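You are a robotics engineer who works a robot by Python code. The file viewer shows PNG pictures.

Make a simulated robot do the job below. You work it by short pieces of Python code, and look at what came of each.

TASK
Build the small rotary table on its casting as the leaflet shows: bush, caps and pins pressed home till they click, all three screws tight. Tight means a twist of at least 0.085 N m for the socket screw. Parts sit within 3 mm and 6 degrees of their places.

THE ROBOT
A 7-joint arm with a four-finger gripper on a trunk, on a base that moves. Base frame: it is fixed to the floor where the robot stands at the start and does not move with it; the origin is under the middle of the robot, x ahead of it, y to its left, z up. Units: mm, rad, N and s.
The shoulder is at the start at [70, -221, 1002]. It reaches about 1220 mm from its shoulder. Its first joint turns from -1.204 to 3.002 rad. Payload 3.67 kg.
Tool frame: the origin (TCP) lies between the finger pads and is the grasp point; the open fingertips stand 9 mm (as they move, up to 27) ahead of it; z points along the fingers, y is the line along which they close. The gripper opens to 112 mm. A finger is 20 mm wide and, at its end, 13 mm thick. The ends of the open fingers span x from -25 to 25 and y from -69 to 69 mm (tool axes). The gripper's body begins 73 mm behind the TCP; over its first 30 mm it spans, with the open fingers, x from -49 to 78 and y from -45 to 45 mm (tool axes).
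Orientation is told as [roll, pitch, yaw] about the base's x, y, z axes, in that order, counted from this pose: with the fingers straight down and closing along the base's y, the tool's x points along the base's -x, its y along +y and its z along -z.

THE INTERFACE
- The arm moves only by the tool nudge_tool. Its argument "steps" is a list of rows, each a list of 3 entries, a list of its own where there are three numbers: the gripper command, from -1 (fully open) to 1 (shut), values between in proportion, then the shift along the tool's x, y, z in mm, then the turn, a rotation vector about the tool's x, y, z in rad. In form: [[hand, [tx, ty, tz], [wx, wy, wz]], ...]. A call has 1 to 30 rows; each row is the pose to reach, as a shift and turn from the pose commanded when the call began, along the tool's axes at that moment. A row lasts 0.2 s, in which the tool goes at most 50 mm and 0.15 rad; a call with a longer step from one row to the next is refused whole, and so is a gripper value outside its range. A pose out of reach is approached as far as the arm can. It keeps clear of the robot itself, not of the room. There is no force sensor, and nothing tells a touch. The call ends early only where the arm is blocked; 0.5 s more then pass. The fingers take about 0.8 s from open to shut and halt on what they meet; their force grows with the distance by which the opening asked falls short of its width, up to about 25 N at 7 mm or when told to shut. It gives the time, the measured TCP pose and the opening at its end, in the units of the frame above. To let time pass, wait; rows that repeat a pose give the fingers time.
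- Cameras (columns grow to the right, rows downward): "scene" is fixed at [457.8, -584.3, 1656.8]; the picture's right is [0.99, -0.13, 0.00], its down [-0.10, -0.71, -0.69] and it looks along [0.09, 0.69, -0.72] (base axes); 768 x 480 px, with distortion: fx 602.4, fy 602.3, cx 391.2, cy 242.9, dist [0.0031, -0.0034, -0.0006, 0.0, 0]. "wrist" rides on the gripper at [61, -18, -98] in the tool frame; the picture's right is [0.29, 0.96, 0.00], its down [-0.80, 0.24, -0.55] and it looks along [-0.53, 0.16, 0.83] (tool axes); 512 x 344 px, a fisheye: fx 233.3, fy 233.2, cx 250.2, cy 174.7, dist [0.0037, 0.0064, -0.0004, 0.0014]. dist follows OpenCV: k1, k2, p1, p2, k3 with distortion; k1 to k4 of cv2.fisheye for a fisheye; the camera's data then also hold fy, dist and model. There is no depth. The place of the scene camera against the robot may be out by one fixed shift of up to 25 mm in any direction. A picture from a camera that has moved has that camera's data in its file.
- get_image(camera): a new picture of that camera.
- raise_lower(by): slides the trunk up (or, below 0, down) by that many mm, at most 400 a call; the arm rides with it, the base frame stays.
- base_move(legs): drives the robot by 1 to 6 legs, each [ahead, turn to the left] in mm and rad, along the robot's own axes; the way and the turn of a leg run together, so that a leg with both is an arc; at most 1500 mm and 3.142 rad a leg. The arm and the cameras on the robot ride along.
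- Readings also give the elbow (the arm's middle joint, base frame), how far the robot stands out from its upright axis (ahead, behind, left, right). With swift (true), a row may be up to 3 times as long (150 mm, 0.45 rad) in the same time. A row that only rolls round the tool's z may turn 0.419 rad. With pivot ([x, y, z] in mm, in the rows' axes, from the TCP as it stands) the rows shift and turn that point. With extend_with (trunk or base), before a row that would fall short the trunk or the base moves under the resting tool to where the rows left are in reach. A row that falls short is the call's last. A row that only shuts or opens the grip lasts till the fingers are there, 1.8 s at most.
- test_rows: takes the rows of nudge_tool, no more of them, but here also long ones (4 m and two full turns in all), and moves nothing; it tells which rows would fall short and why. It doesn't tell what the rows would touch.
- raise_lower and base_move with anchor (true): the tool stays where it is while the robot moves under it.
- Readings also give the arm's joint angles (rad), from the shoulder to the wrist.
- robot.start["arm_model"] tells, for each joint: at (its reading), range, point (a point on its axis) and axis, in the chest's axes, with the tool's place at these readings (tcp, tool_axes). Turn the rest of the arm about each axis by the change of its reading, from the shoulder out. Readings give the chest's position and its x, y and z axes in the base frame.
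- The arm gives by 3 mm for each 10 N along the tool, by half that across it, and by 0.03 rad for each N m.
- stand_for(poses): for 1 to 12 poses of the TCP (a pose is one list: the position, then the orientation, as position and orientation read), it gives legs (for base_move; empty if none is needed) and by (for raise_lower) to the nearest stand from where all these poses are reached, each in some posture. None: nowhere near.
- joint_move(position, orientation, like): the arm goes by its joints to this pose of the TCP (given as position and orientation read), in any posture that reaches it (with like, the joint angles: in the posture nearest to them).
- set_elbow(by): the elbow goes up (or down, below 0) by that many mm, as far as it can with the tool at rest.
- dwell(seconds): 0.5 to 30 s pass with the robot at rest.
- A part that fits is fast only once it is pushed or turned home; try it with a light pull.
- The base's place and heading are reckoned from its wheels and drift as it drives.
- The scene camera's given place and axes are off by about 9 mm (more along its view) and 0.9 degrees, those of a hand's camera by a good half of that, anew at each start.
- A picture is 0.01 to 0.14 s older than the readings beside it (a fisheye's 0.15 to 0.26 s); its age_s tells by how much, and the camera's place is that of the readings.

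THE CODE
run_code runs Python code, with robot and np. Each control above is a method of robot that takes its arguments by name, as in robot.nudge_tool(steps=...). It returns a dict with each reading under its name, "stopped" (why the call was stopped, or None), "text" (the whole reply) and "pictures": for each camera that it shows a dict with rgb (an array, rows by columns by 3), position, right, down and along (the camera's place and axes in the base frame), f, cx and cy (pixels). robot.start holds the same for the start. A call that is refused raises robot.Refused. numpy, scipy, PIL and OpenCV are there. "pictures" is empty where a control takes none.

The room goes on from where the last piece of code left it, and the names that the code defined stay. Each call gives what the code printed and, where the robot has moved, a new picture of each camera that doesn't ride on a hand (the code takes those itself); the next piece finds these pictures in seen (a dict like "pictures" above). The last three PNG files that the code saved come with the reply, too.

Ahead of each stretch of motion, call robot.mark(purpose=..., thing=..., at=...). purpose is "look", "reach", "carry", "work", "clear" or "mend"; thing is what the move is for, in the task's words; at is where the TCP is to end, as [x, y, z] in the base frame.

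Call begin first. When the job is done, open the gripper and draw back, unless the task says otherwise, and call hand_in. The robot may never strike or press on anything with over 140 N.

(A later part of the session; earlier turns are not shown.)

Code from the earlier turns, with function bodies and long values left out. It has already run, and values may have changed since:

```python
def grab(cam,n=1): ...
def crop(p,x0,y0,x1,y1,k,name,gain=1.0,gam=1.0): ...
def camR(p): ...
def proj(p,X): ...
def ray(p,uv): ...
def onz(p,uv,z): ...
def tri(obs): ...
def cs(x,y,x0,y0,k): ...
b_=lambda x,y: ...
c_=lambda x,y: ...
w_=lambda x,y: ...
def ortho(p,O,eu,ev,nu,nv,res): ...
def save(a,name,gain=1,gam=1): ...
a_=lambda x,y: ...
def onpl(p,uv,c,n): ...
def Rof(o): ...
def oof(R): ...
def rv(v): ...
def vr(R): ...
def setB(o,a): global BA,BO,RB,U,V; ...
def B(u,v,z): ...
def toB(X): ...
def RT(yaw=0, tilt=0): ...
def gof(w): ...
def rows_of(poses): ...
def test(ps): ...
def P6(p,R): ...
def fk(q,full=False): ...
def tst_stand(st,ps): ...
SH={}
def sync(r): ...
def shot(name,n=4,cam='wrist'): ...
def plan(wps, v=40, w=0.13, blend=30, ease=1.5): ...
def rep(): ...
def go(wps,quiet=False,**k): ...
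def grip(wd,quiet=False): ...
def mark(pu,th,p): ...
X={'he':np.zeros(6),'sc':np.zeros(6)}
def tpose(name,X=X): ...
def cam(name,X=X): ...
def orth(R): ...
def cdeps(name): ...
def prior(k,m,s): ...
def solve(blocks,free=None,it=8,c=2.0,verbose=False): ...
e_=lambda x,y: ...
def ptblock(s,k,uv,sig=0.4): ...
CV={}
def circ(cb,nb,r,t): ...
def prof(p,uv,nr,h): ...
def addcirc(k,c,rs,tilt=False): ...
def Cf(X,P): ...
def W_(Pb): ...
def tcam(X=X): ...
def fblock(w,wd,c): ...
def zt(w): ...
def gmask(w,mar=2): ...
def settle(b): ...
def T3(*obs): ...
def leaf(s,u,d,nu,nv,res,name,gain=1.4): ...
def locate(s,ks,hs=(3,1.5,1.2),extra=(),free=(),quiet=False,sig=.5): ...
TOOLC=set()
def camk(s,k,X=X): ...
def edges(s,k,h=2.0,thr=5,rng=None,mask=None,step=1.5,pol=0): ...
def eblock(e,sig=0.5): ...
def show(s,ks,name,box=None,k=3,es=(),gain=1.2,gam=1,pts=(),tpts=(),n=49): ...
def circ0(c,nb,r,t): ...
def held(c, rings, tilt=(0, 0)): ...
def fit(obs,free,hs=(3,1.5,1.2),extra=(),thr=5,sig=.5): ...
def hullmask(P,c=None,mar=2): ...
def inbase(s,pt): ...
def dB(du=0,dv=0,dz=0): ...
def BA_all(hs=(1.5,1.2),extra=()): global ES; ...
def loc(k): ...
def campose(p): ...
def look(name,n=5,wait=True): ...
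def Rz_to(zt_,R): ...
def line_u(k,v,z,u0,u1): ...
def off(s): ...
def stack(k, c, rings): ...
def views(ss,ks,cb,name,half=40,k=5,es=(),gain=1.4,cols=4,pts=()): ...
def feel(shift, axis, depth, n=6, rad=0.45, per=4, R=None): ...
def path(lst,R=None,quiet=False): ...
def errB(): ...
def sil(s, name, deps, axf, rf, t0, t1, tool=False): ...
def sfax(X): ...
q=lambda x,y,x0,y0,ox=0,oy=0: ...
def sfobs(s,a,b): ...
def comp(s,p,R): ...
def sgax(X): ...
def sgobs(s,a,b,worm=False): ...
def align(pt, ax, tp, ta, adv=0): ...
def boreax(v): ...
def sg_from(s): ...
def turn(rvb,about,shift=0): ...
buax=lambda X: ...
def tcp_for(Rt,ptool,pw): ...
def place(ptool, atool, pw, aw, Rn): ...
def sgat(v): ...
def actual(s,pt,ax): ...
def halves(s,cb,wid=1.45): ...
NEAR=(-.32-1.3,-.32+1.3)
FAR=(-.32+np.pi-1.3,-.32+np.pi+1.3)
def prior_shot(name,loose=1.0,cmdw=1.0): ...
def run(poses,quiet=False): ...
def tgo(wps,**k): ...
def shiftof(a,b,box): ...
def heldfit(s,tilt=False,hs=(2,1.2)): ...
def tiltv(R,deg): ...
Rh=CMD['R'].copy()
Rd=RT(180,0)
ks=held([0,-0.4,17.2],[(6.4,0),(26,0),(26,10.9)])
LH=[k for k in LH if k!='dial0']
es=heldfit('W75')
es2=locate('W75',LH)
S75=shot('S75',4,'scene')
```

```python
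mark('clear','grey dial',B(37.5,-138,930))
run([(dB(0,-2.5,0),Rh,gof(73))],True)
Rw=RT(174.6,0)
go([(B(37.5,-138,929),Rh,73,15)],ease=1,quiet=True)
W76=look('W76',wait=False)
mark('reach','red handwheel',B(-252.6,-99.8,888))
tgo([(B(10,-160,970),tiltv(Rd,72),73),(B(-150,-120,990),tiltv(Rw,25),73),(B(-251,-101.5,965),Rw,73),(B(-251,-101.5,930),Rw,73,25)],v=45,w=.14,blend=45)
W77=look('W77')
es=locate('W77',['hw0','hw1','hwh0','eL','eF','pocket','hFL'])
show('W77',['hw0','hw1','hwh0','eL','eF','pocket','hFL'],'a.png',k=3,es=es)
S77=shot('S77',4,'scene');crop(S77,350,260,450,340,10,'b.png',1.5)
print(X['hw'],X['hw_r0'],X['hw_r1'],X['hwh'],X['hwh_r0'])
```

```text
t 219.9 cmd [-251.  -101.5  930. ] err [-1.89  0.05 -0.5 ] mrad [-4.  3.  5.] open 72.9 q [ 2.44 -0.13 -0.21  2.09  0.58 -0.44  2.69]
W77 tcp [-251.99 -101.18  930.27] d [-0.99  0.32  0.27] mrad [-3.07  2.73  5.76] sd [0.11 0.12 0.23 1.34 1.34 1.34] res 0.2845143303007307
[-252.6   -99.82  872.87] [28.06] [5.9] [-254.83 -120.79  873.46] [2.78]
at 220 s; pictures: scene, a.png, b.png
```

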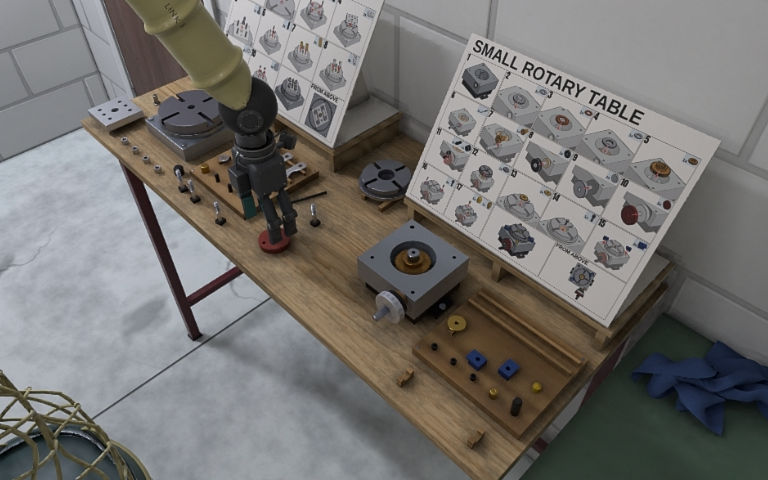

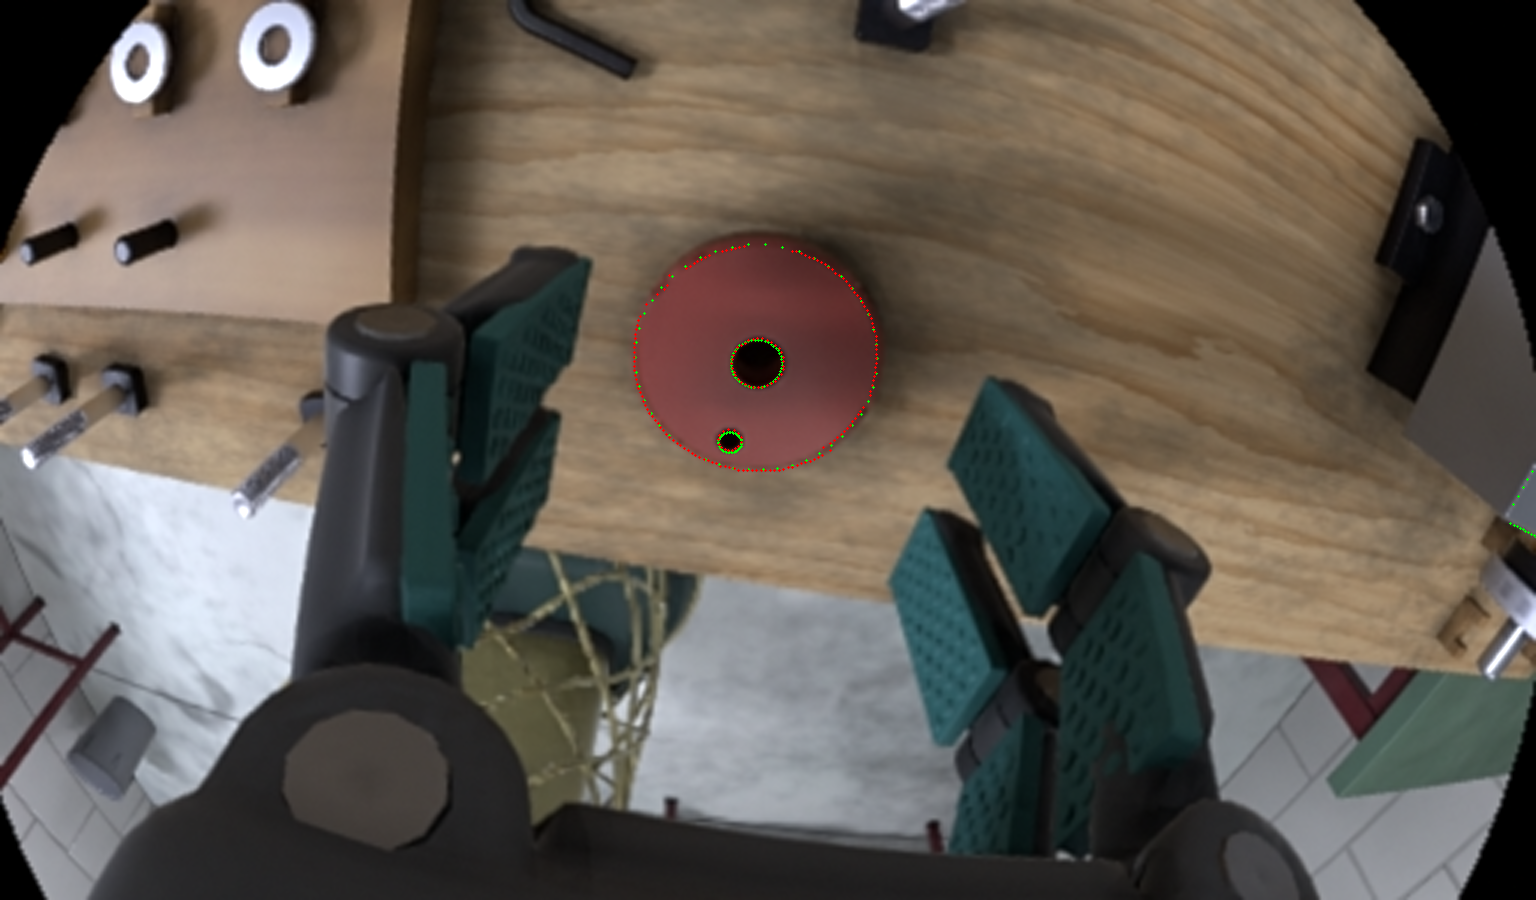

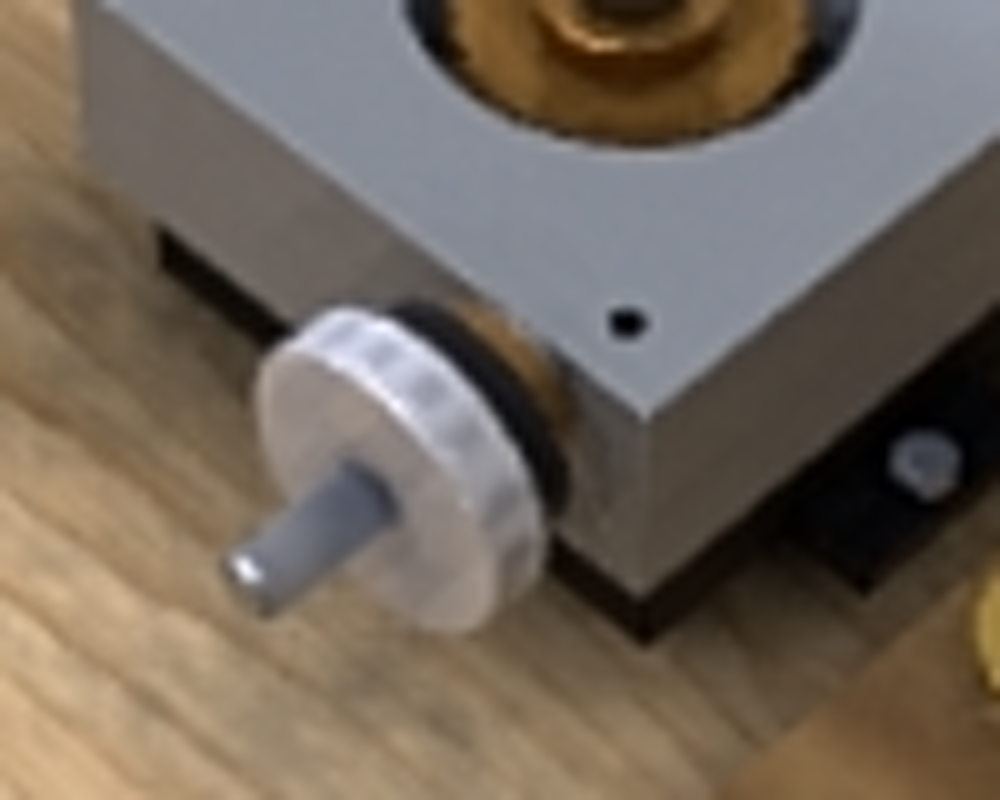

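```python
go([(B(-251.4,-100.6,887.5),Rw,73,18)],ease=1.5)
grip(44)
mark('carry','red handwheel',B(37.5,-123,921))
path([(0,0,4),(0,0,12),(0,0,24)])
W78=look('W78')
ks=held([0.5,-0.4,14.5],[(6.3,0),(28.1,0),(28.1,13.5)])
es=heldfit('W78',tilt=False)
X['Hh']=np.array([-21.,0,2.8]);TOOLC.add('Hh');CV['Hh']=(['H','Hh'],lambda X,t:circ0(X['H']+np.array([X['Hh'][0],X['Hh'][1],0]),[0,0,1],X['Hh'][2],t),True)
es+=fit([('W78','Hh')],['Hh'],hs=(2.5,1.2),thr=3)
es=fit([('W78','H0'),('W78','H1',FAR),('W78','H1',NEAR),('W78','H2',NEAR)],['H','H0r','H2r'],hs=(1.5,1.2),thr=2.5,extra=[prior('H0r',[6.3,0],[1,.01]),prior('H2r',[28.1,13.5],[.01,2])])
show('W78',ks+['Hh'],'a.png',(150,50,360,240),5,es=es)
```

```text
t 221.6 cmd [-251.4 -100.6  887.5] err [-1.52  1.71 -0.5 ] mrad [-4.  3.  5.] open 72.3 q [ 2.37 -0.1  -0.19  2.08  0.6  -0.37  2.67]
t 222.2 cmd [-251.4 -100.6  887.5] err [-1.41  1.37  0.9 ] mrad [-4.  3.  5.] open 57.0 q [ 2.37 -0.1  -0.19  2.08  0.6  -0.37  2.67]
t 223.3 cmd [-251.4 -100.6  911.5] err [-2.31  2.33  1.  ] mrad [-4.  3.  5.] open 57.0 q [ 2.41 -0.12 -0.21  2.08  0.6  -0.41  2.67]
fit res 0.249 {'H': ([1.04, -0.68, 13.42], [0.07, 0.04, 0.12])}
fit res 0.087 {'Hh': ([-21.32, -0.73, 2.88], [0.11, 0.11, 0.08])}
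fit res 0.129 {'H': ([1.24, -0.75, 13.16], [0.08, 0.05, 0.14]), 'H0r': ([6.28, -0.0], [0.06, 0.01]), 'H2r': ([28.1, 11.62], [0.01, 0.42])}
at 224 s; pictures: scene, a.png
```

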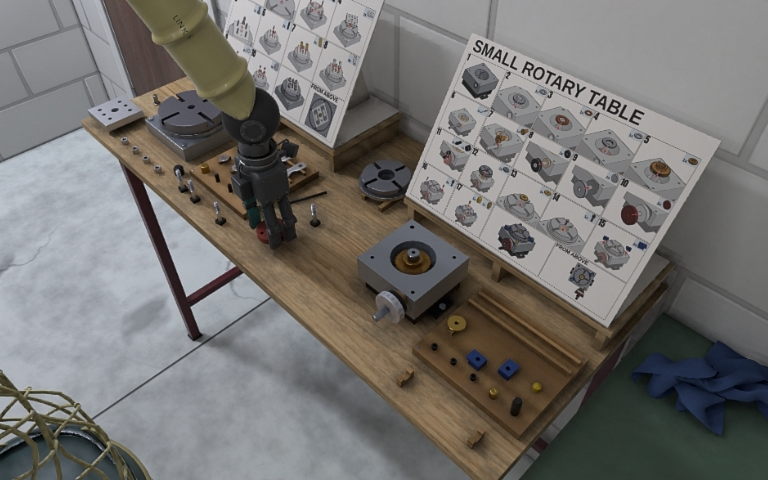

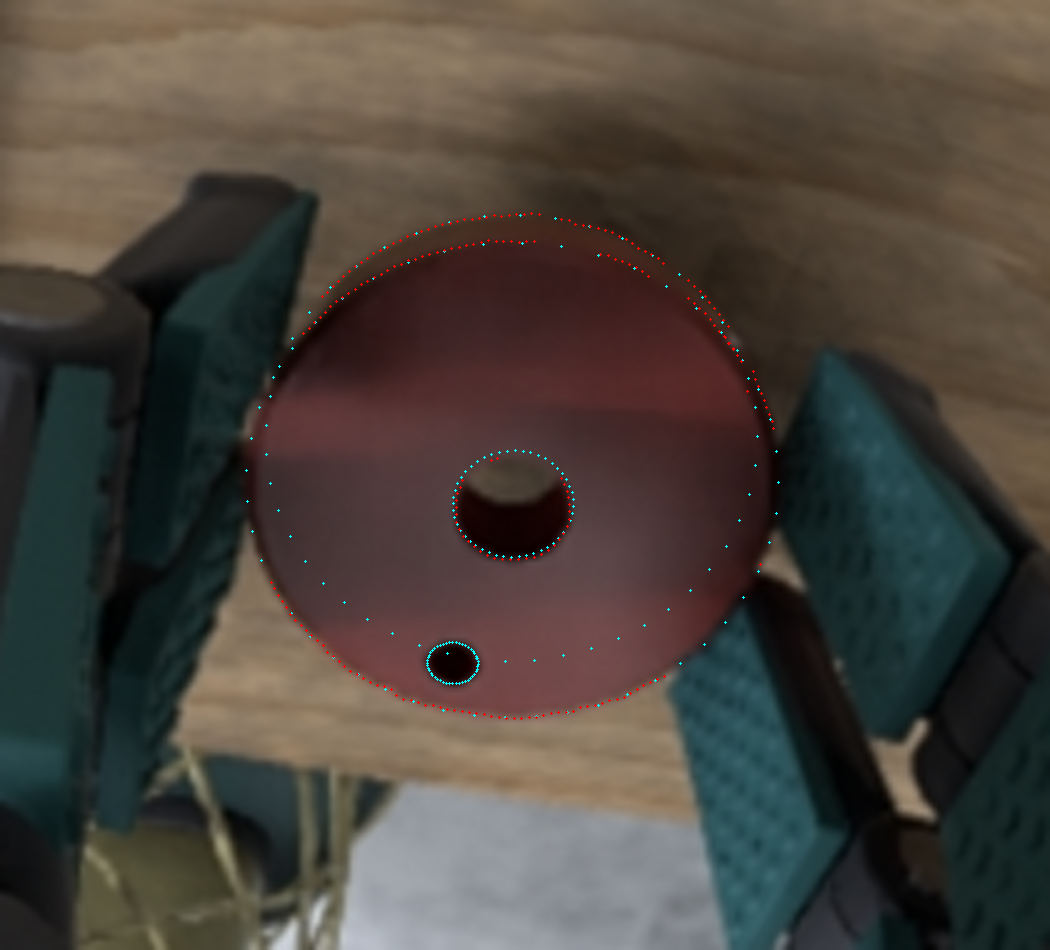

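```python
X['H2r']=np.array([28.1,13.]);
es=fit([('W78','H0'),('W78','H1',FAR),('W78','H1',NEAR),('W78','H2',NEAR),('W78','Hh')],['H','Hn','H2r','H0r','Hh'],hs=(1.5,1.2),thr=2.5,extra=[prior('H0r',[6.3,0],[1,.01]),prior('H2r',[28.1,13],[.01,2])])
crop(SH['W78'],170,70,330,210,7,'a.png',2.2,.8)
crop(SH['W72'],170,70,330,210,7,'b.png',1.5,.8)
```

```text
fit res 0.124 {'H': ([1.48, -0.87, 12.3], [0.1, 0.06, 0.27]), 'Hn': ([2.45, 0.71], [0.72, 0.57]), 'H0r': ([6.18, -0.0], [0.07, 0.01]), 'H2r': ([28.1, 10.75], [0.01, 0.44]), 'Hh': ([-20.99, -0.71, 2.85], [0.16, 0.12, 0.08])}
at 224 s; pictures: a.png, b.png
```

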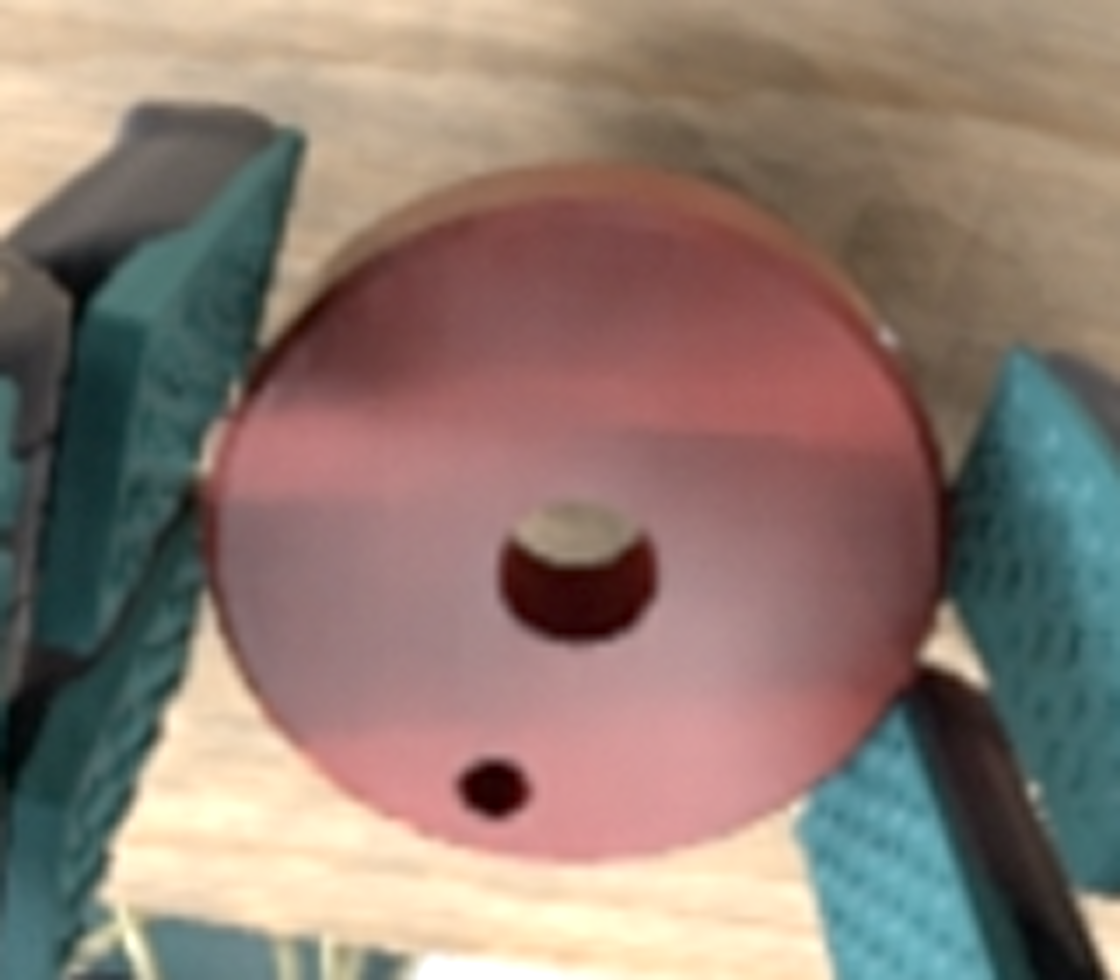

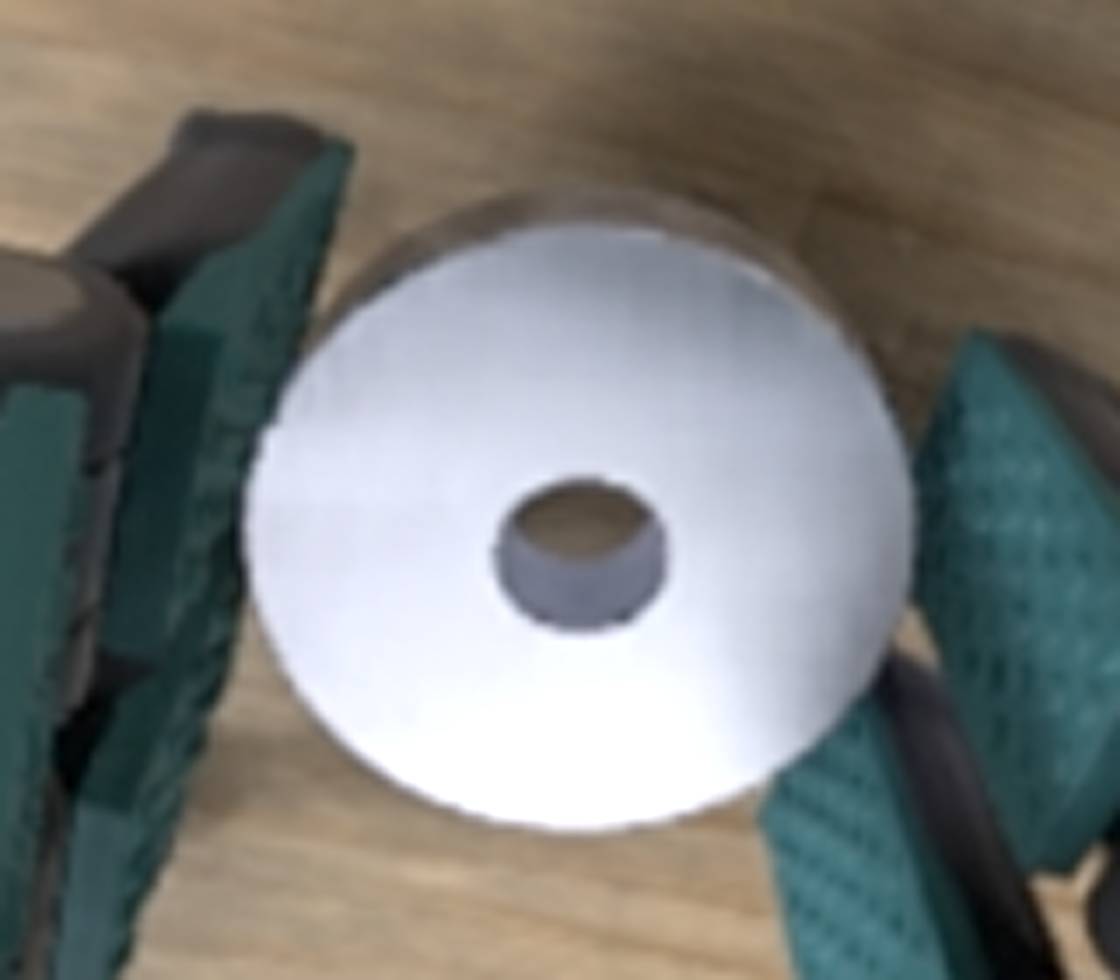

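```python
ks=held([0.9,-0.6,13.9],[(6.3,0),(28.3,0),(28.3,12.5),(6.3,13)])
Rh2=Rh@rv(np.array([0,0,-0.034]))
tgo([(B(-235,-105,965),tiltv(Rw,5)),(B(-110,-140,975),tiltv(Rd,42)),(B(10,-180,948),tiltv(Rd,78)),(B(37.75,-174,920.7),Rh2),(B(37.75,-153.5,920.7),Rh2,None,12)],v=40,w=.13,blend=35)
W79=look('W79');SH['W79']['tmask']=gmask(57,1)
es=fit([('W79','H0'),('W79','Hh')],['H'],hs=(2,1.2),thr=2.5,extra=[prior('H',[0.9,-0.6,13.9],[2,2,.1])])
SH['W79']['hmask']=SH['W79']['mask']|hullmask(np.vstack([CV['H1'][1](X,np.linspace(0,6.28,40)),CV['H2'][1](X,np.linspace(0,6.28,40))]),mar=4)
es2=locate('W79',LH)
print('hole front',inbase('W79',X['H']+[0,0,13]),'back',inbase('W79',X['H']))
show('W79',LH+ks+['se'],'a.png',k=3,es=es+es2)
show('W79',ks+['se'],'b.png',(215,110,295,190),10,gain=2)
```

```text
t 227.6 cmd [  37.75 -153.5   920.7 ] err [0.05 3.11 0.5 ] mrad [-1.  7. -2.] open 57.0 q [ 2.69  1.2  -0.6   2.23 -1.02  1.29  2.65]
fit res 0.268 {'H': ([1.6, -0.72, 13.92], [0.11, 0.11, 0.1])}
W79 tcp [  37.69 -152.71  921.69] d [-0.06  0.79  0.99] mrad [-12.19   6.47  -2.85] sd [0.24 0.33 0.16 1.14 1.05 1.58] res 0.3431534786992958
hole front [  36.86 -125.77  923.  ] back [  36.9  -138.77  923.13]
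at 228 s; pictures: scene, a.png, b.png
```

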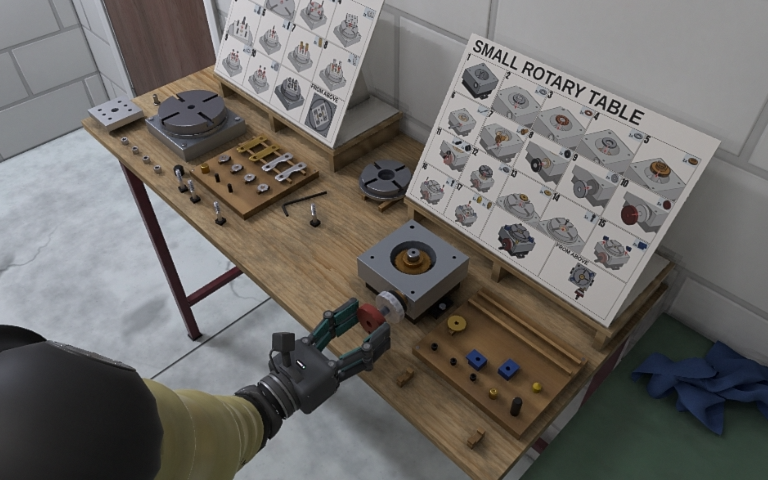

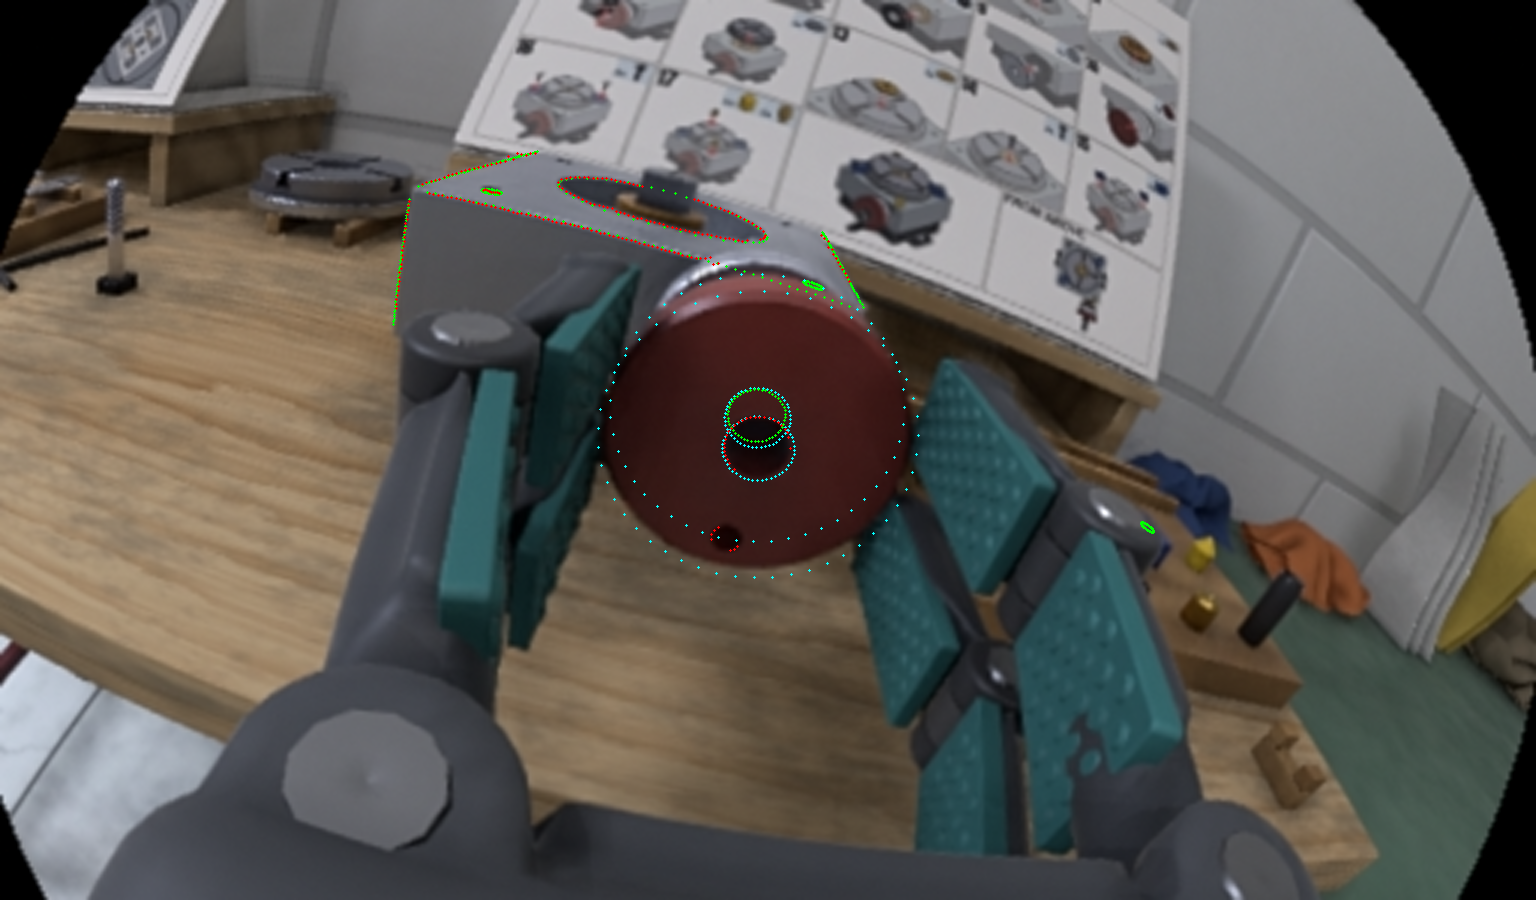

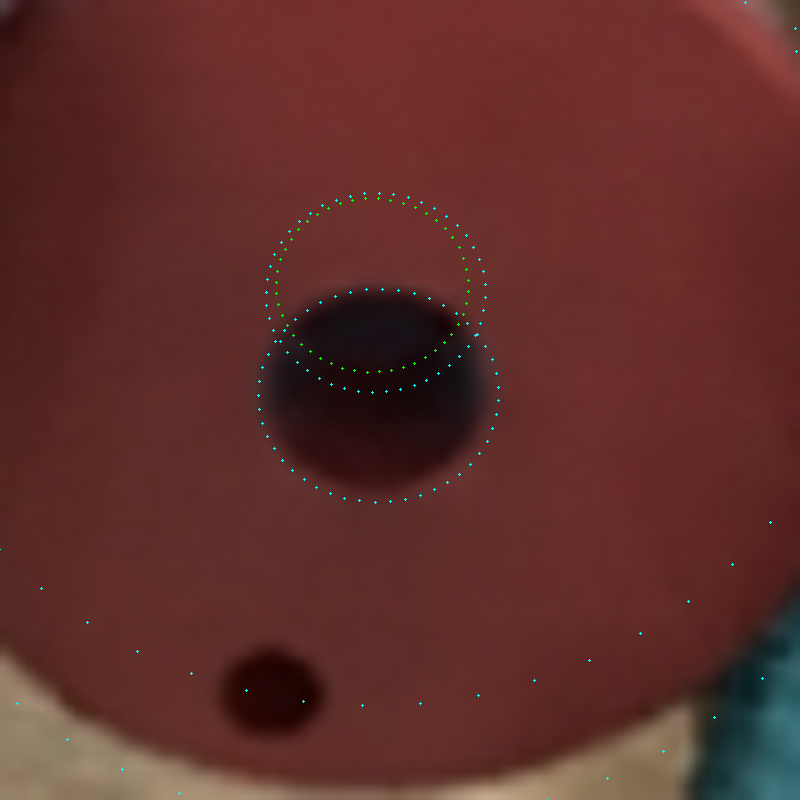

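```python
ks=held([0.0,-0.6,18],[(6.2,0),(28.1,0),(28.1,11.6),(6.2,13)])
def hhf(X,t):
    n=np.array([X['Hn'][0]/100,X['Hn'][1]/100,1]);n/=np.linalg.norm(n);a=np.array([1.,0,0])-n*n[0];a/=np.linalg.norm(a);b=np.cross(n,a)
    return circ0(X['H']+a*X['Hh'][0]+b*X['Hh'][1],n,X['Hh'][2],t)
CV['Hh']=(['H','Hn','Hh'],hhf,True);X['Hh']=np.array([-21.3,-.7,2.8])
ob=lambda s:[(s,'H0'),(s,'H1',FAR),(s,'H1',NEAR),(s,'H2',NEAR),(s,'Hh')]
es=fit(ob('W79'),['H','Hn'],hs=(4,3,2,1.2),thr=2)
show('W79',ks+['Hh'],'a.png',(170,70,330,210),7,es=es,gain=2.2,gam=.8)
crop(SH['W79'],170,70,330,210,7,'b.png',2.2,.8)
```

```text
fit res 0.395 {'H': ([1.09, -0.99, 14.47], [0.06, 0.06, 0.19]), 'Hn': ([11.35, -0.61], [0.41, 0.54])}
at 228 s; pictures: a.png, b.png
```

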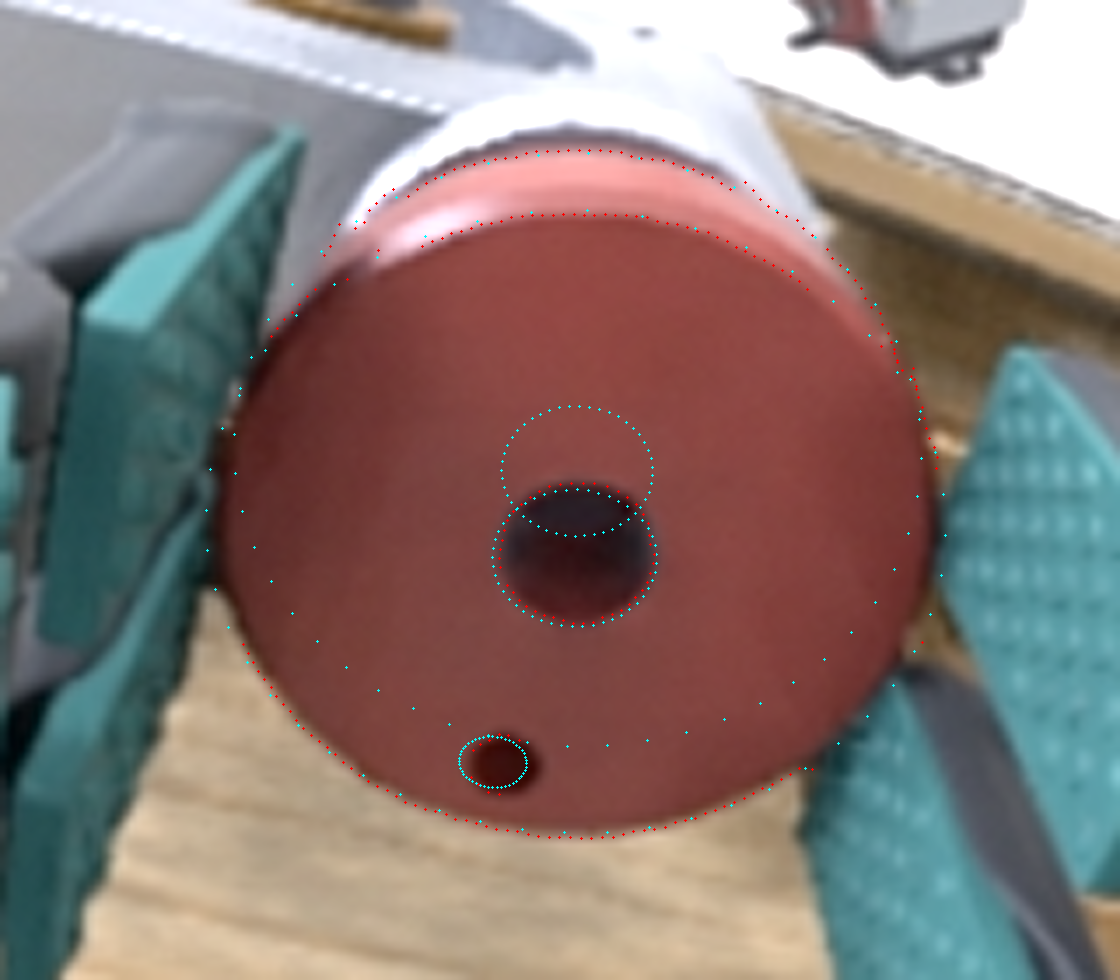

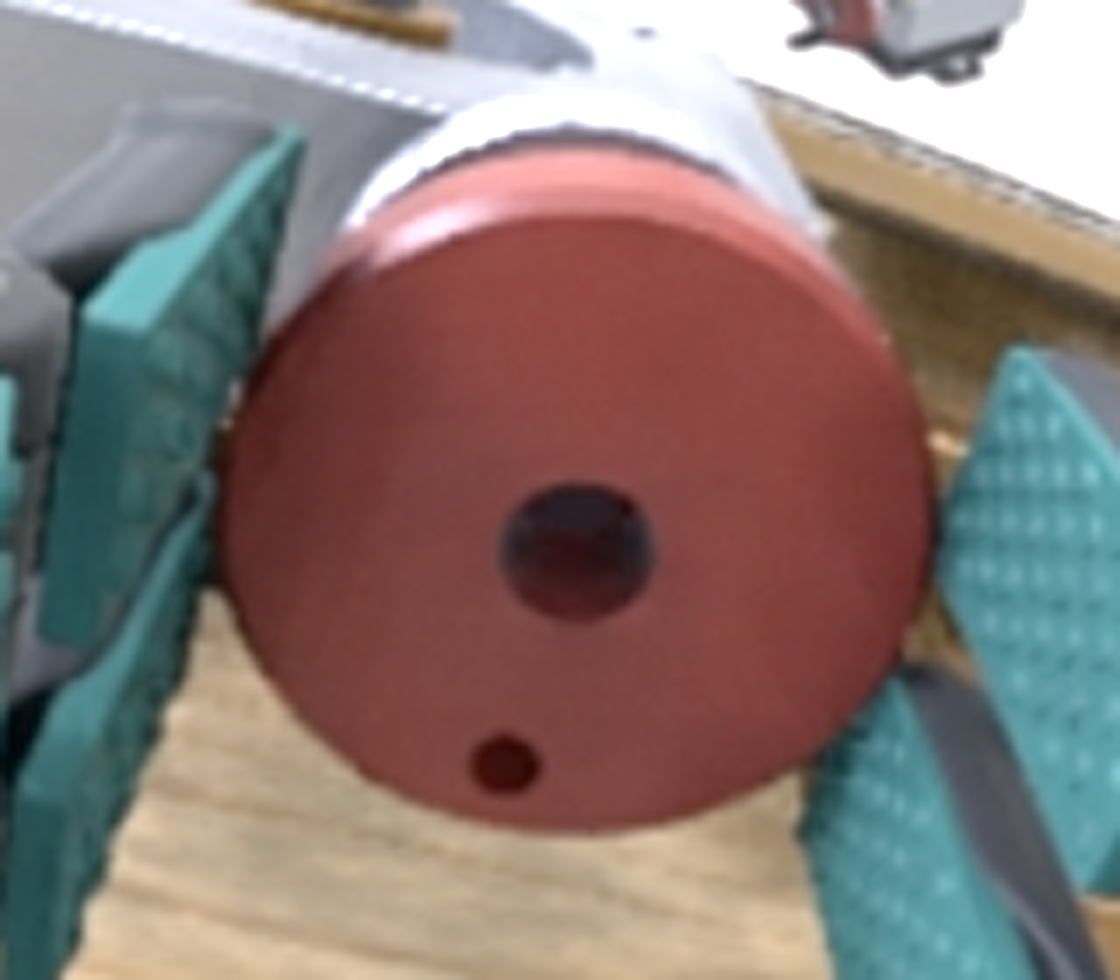

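```python
X['hws']=np.array([27.6,29.2,1.6,13.,6.25,2.85,21.1]) # rt,ro,c,T,rh,rhandle,Rhandle
def hwc(name,frame,tool):
    ks={}
    for j,g in dict(t=lambda s:(s[0],0),o=lambda s:(s[1],s[2]),b=lambda s:(s[1],s[3]-s[2]),h=lambda s:(s[4],0),hb=lambda s:(s[4],s[3])).items():
        def fn(X,t,g=g):
            c,n,a=frame(X);r,d=g(X['hws']);return circ0(c+n*d,n,r,t)
        CV[name+j]=([name,'hws'],fn,True)
    def fn(X,t):
        c,n,a=frame(X);return circ0(c+a*X['hws'][6],n,X['hws'][5],t)
    CV[name+'p']=([name,'hws'],fn,True)
    ks=[name+j for j in ('t','o','b','h','hb','p')]
    if tool: TOOLC.update(ks)
    return ks
def tframe(name):
    def f(X):
        q=X[name];n=np.array([q[3]/100,q[4]/100,1]);n/=np.linalg.norm(n);a=np.array([-np.cos(q[5]/100),-np.sin(q[5]/100),0]);a-=n*(n@a);return q[:3],n,a/np.linalg.norm(a)
    return f
X['Ha']=np.array([.9,-.6,13.9,0,0,3.4]);X['Hb']=np.array([1.,-.8,17,8,0,1.5])
ka=hwc('Ha',tframe('Ha'),True);kb=hwc('Hb',tframe('Hb'),True)
SIDE1=(0.98,1.52);SIDE2=(4.12,4.66)
def hwobs(s,n): return [(s,n+'t',NEAR),(s,n+'o',FAR),(s,n+'b',NEAR),(s,n+'h'),(s,n+'p')]
obs=hwobs('W78','Ha')+[('W78','Hahb',(2.2,3.6))]+hwobs('W79','Hb')+[('W79','Hbo',(-.8,.3))]
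es=fit(obs,['Ha','Hb','hws'],hs=(2,1.2,1.),thr=1.5,extra=[prior('Ha',[.9,-.6,13.9,0,0,3.4],[3,3,.1,.5,.5,10]),prior('hws',[27.6,29.2,1.6,13.,6.25,2.85,21.1],[1,1,1,1,1,1,1])])
show('W78',ka,'a.png',(170,70,330,210),7,es=es,gain=2.2,gam=.8)
show('W79',kb,'b.png',(170,70,330,210),7,es=es,gain=2.2,gam=.8)
```

```text
fit res 0.133 {'Ha': ([0.38, -0.43, 13.9, 0.47, 0.18, 4.18], [0.08, 0.05, 0.1, 0.41, 0.37, 0.56]), 'hws': ([27.2, 28.67, 1.09, 13.35, 6.11, 2.94, 21.12], [0.07, 0.06, 0.12, 0.27, 0.04, 0.06, 0.11]), 'Hb': ([1.61, -0.83, 14.24, 8.13, -0.54, -0.21], [0.13, 0.07, 0.3, 0.54, 0.51, 0.74])}
at 228 s; pictures: a.png, b.png
```

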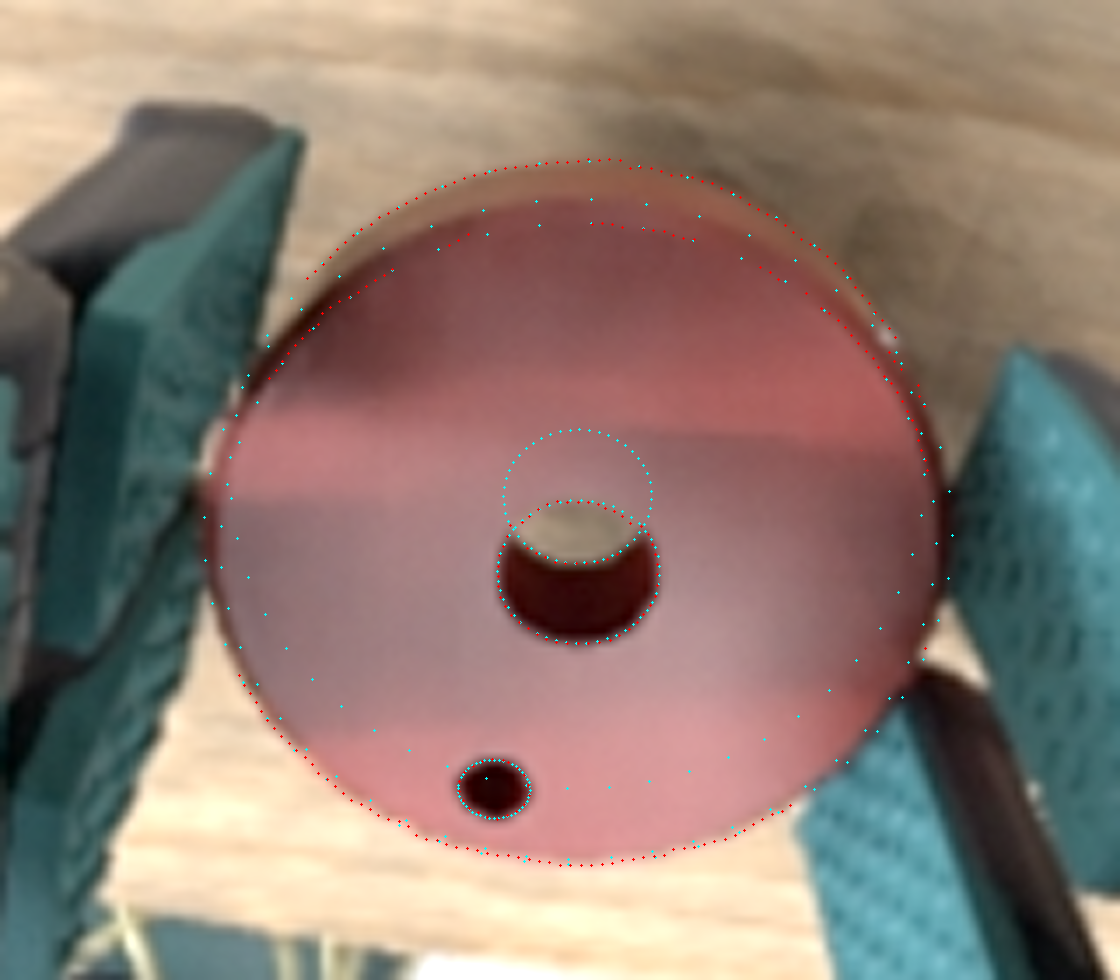

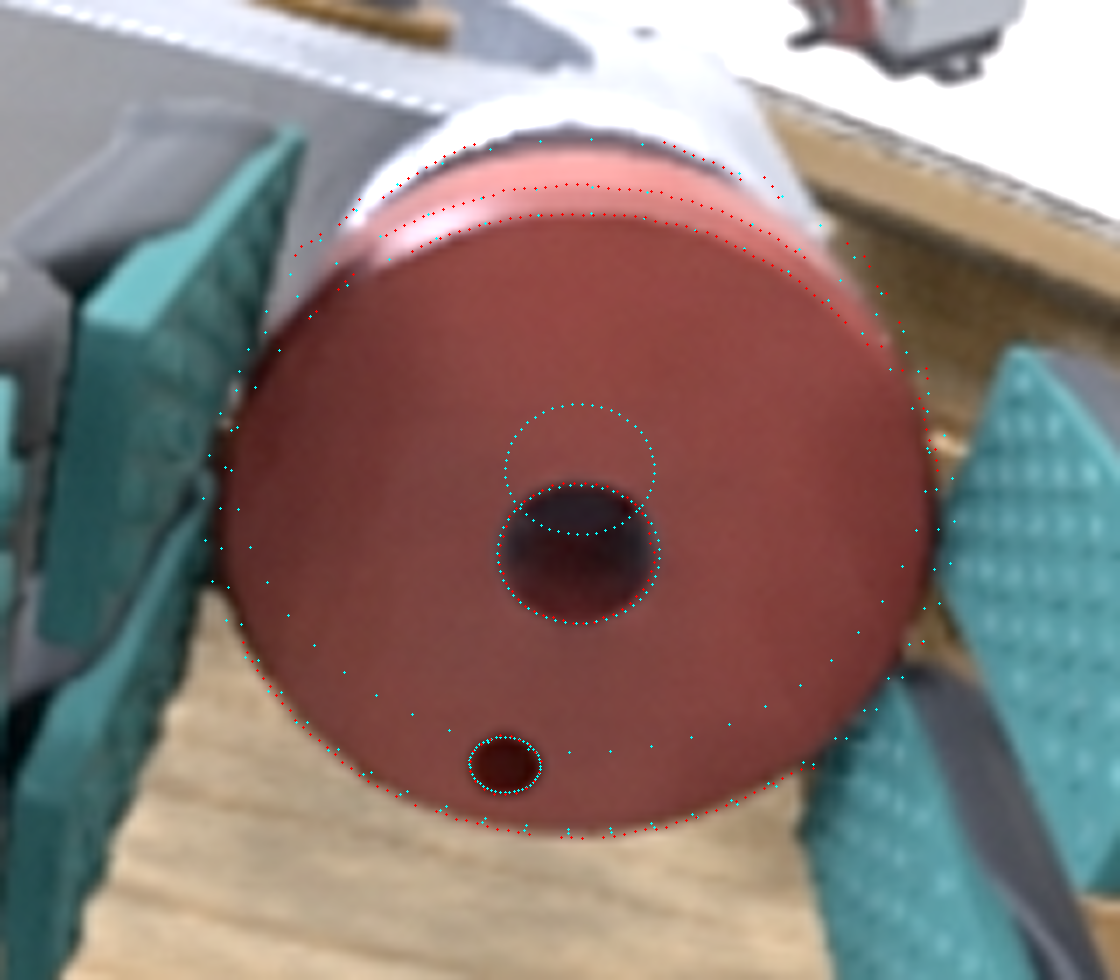

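```python
def redshot(s):
    p=dict(SH[s]);a=p['rgb'];r=np.clip(a[...,0]-a[...,1]-.6*np.clip(a[...,1]-a[...,2],0,None),0,None)
    p['rgb']=np.repeat(r[...,None],3,2)*3;p['tmask']=None;p['mask']=None;p.pop('hmask',None)
    for k in list(p):
        if k.startswith('sp') or k=='coef': p.pop(k)
    SH[s+'r']=p;return s+'r'
print(SH['W79'].keys())
for s in ('W78','W79'): redshot(s)
crop(SH['W78r'],170,70,330,210,7,'a.png',1.5,.8);crop(SH['W79r'],170,70,330,210,7,'b.png',1.5,.8)
```

```text
dict_keys(['position', 'right', 'down', 'along', 'f', 'cx', 'cy', 'fy', 'dist', 'model', 'age_s', 'rgb', 'noise', 'tcp', 'Rt', 'open', 'cmd', 'q', 'cam', 'name', 'mask', 'prior', 'tmask', 'sp', 'hmask'])
at 228 s; pictures: a.png, b.png
```

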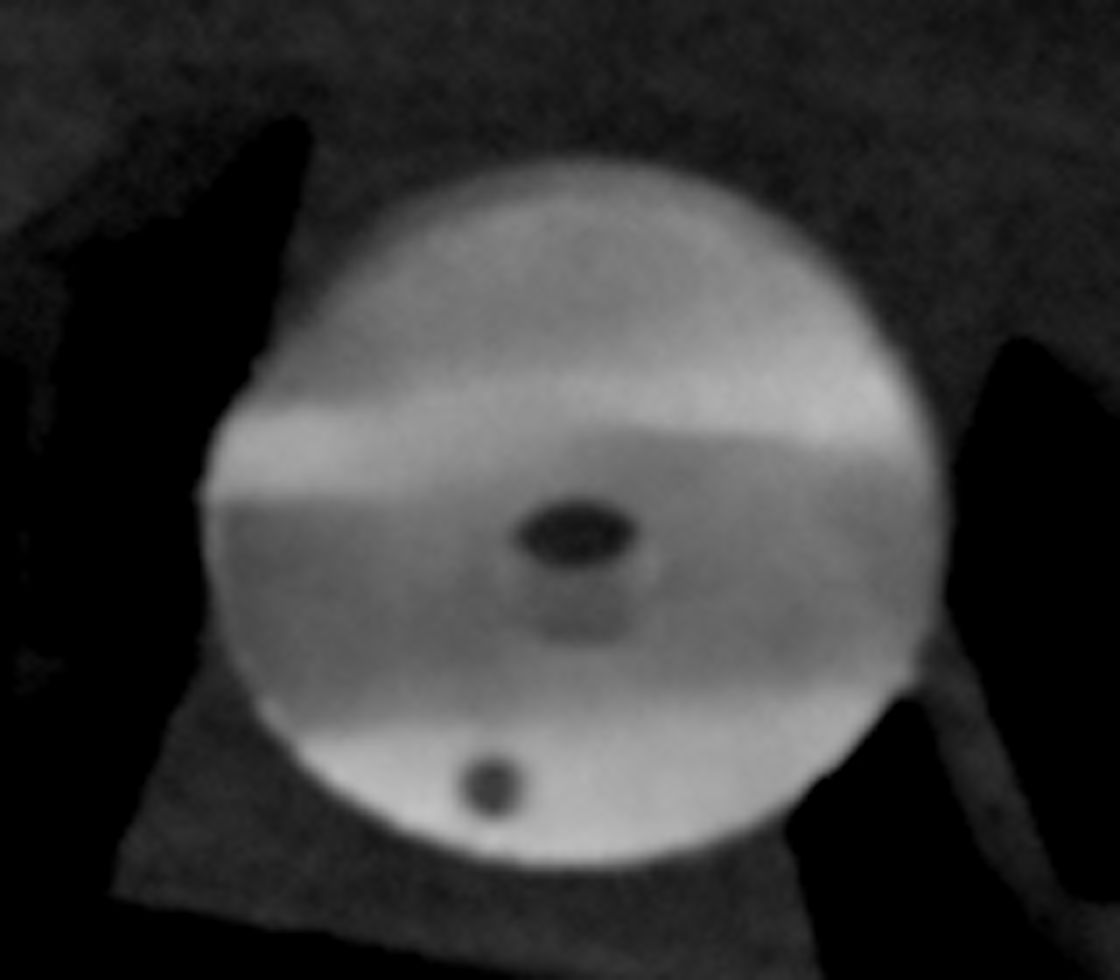

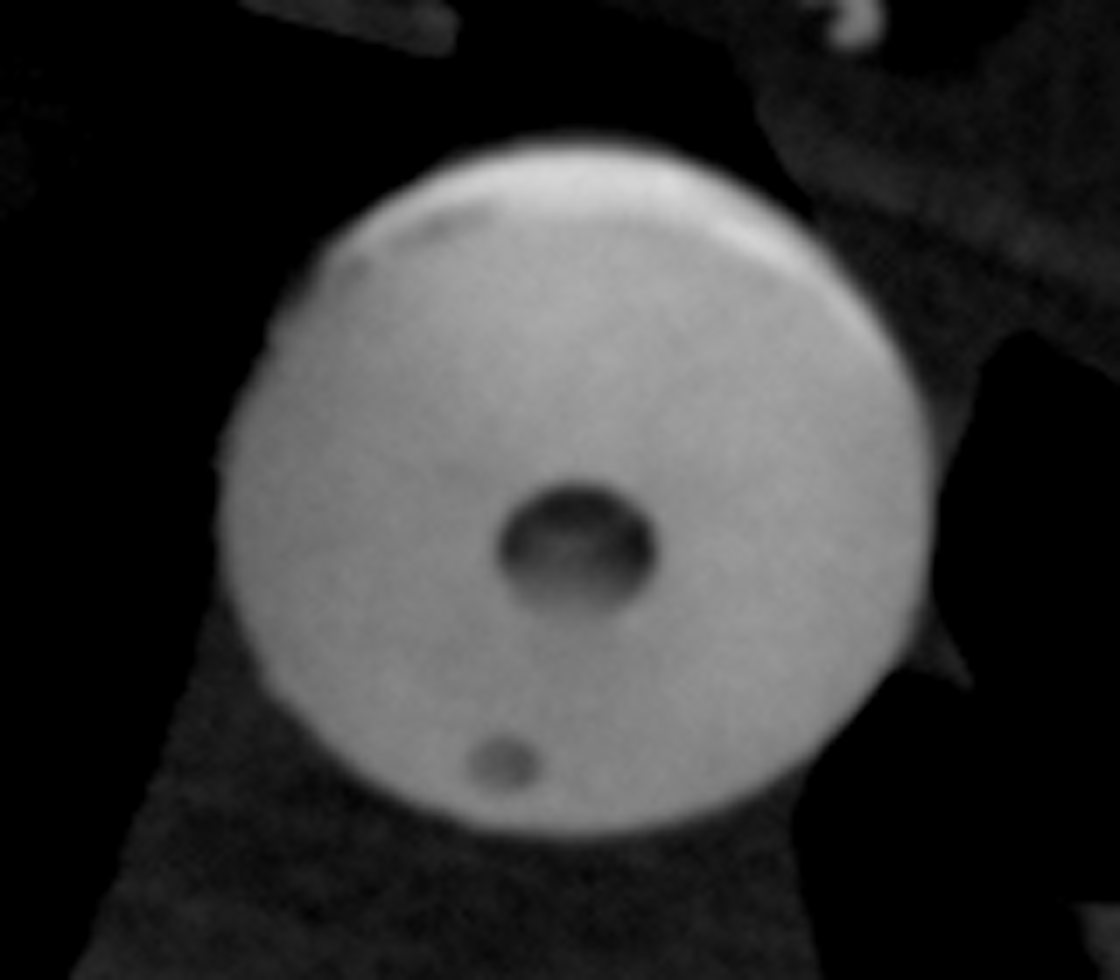

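```python
def hwobs2(s,n): return [(s+'r',n+'o',(.8,4.85)),(s+'r',n+'b',(-1.25,.6)),(s,n+'h'),(s,n+'p')]
X['Hb']=np.array([0.,-.6,17.5,4,0,0])
obs=hwobs2('W78','Ha')+[('W78','Hahb',(2.2,3.6))]+hwobs2('W79','Hb')+[('W79','Hbt',(-.9,.5))]
es=fit(obs,['Ha','Hb','hws'],hs=(2.5,1.5,1.2,1.),thr=1.5,extra=[prior('Ha',[.9,-.6,13.9,0,0,3.4],[3,3,.1,.5,.5,10]),prior('hws',[27.2,28.7,1.5,13.,6.25,2.85,21.1],[1,1,.3,1,1,1,1])])
for e in es: e['s']=e['s'][:3]
show('W78',ka,'a.png',(170,70,330,210),7,es=es,gain=2.2,gam=.8)
show('W79',kb,'b.png',(170,70,330,210),7,es=es,gain=2.2,gam=.8)
```

```text
fit res 0.174 {'Ha': ([0.25, -0.58, 13.9, -0.58, -0.37, 3.68], [0.08, 0.05, 0.1, 0.41, 0.37, 0.57]), 'hws': ([27.15, 28.63, 1.5, 14.48, 6.12, 2.92, 20.93], [0.1, 0.07, 0.18, 0.27, 0.04, 0.06, 0.12]), 'Hb': ([0.01, -0.37, 18.36, 0.11, -1.13, 0.16], [0.1, 0.06, 0.21, 0.68, 0.52, 0.74])}
at 228 s; pictures: a.png, b.png
```

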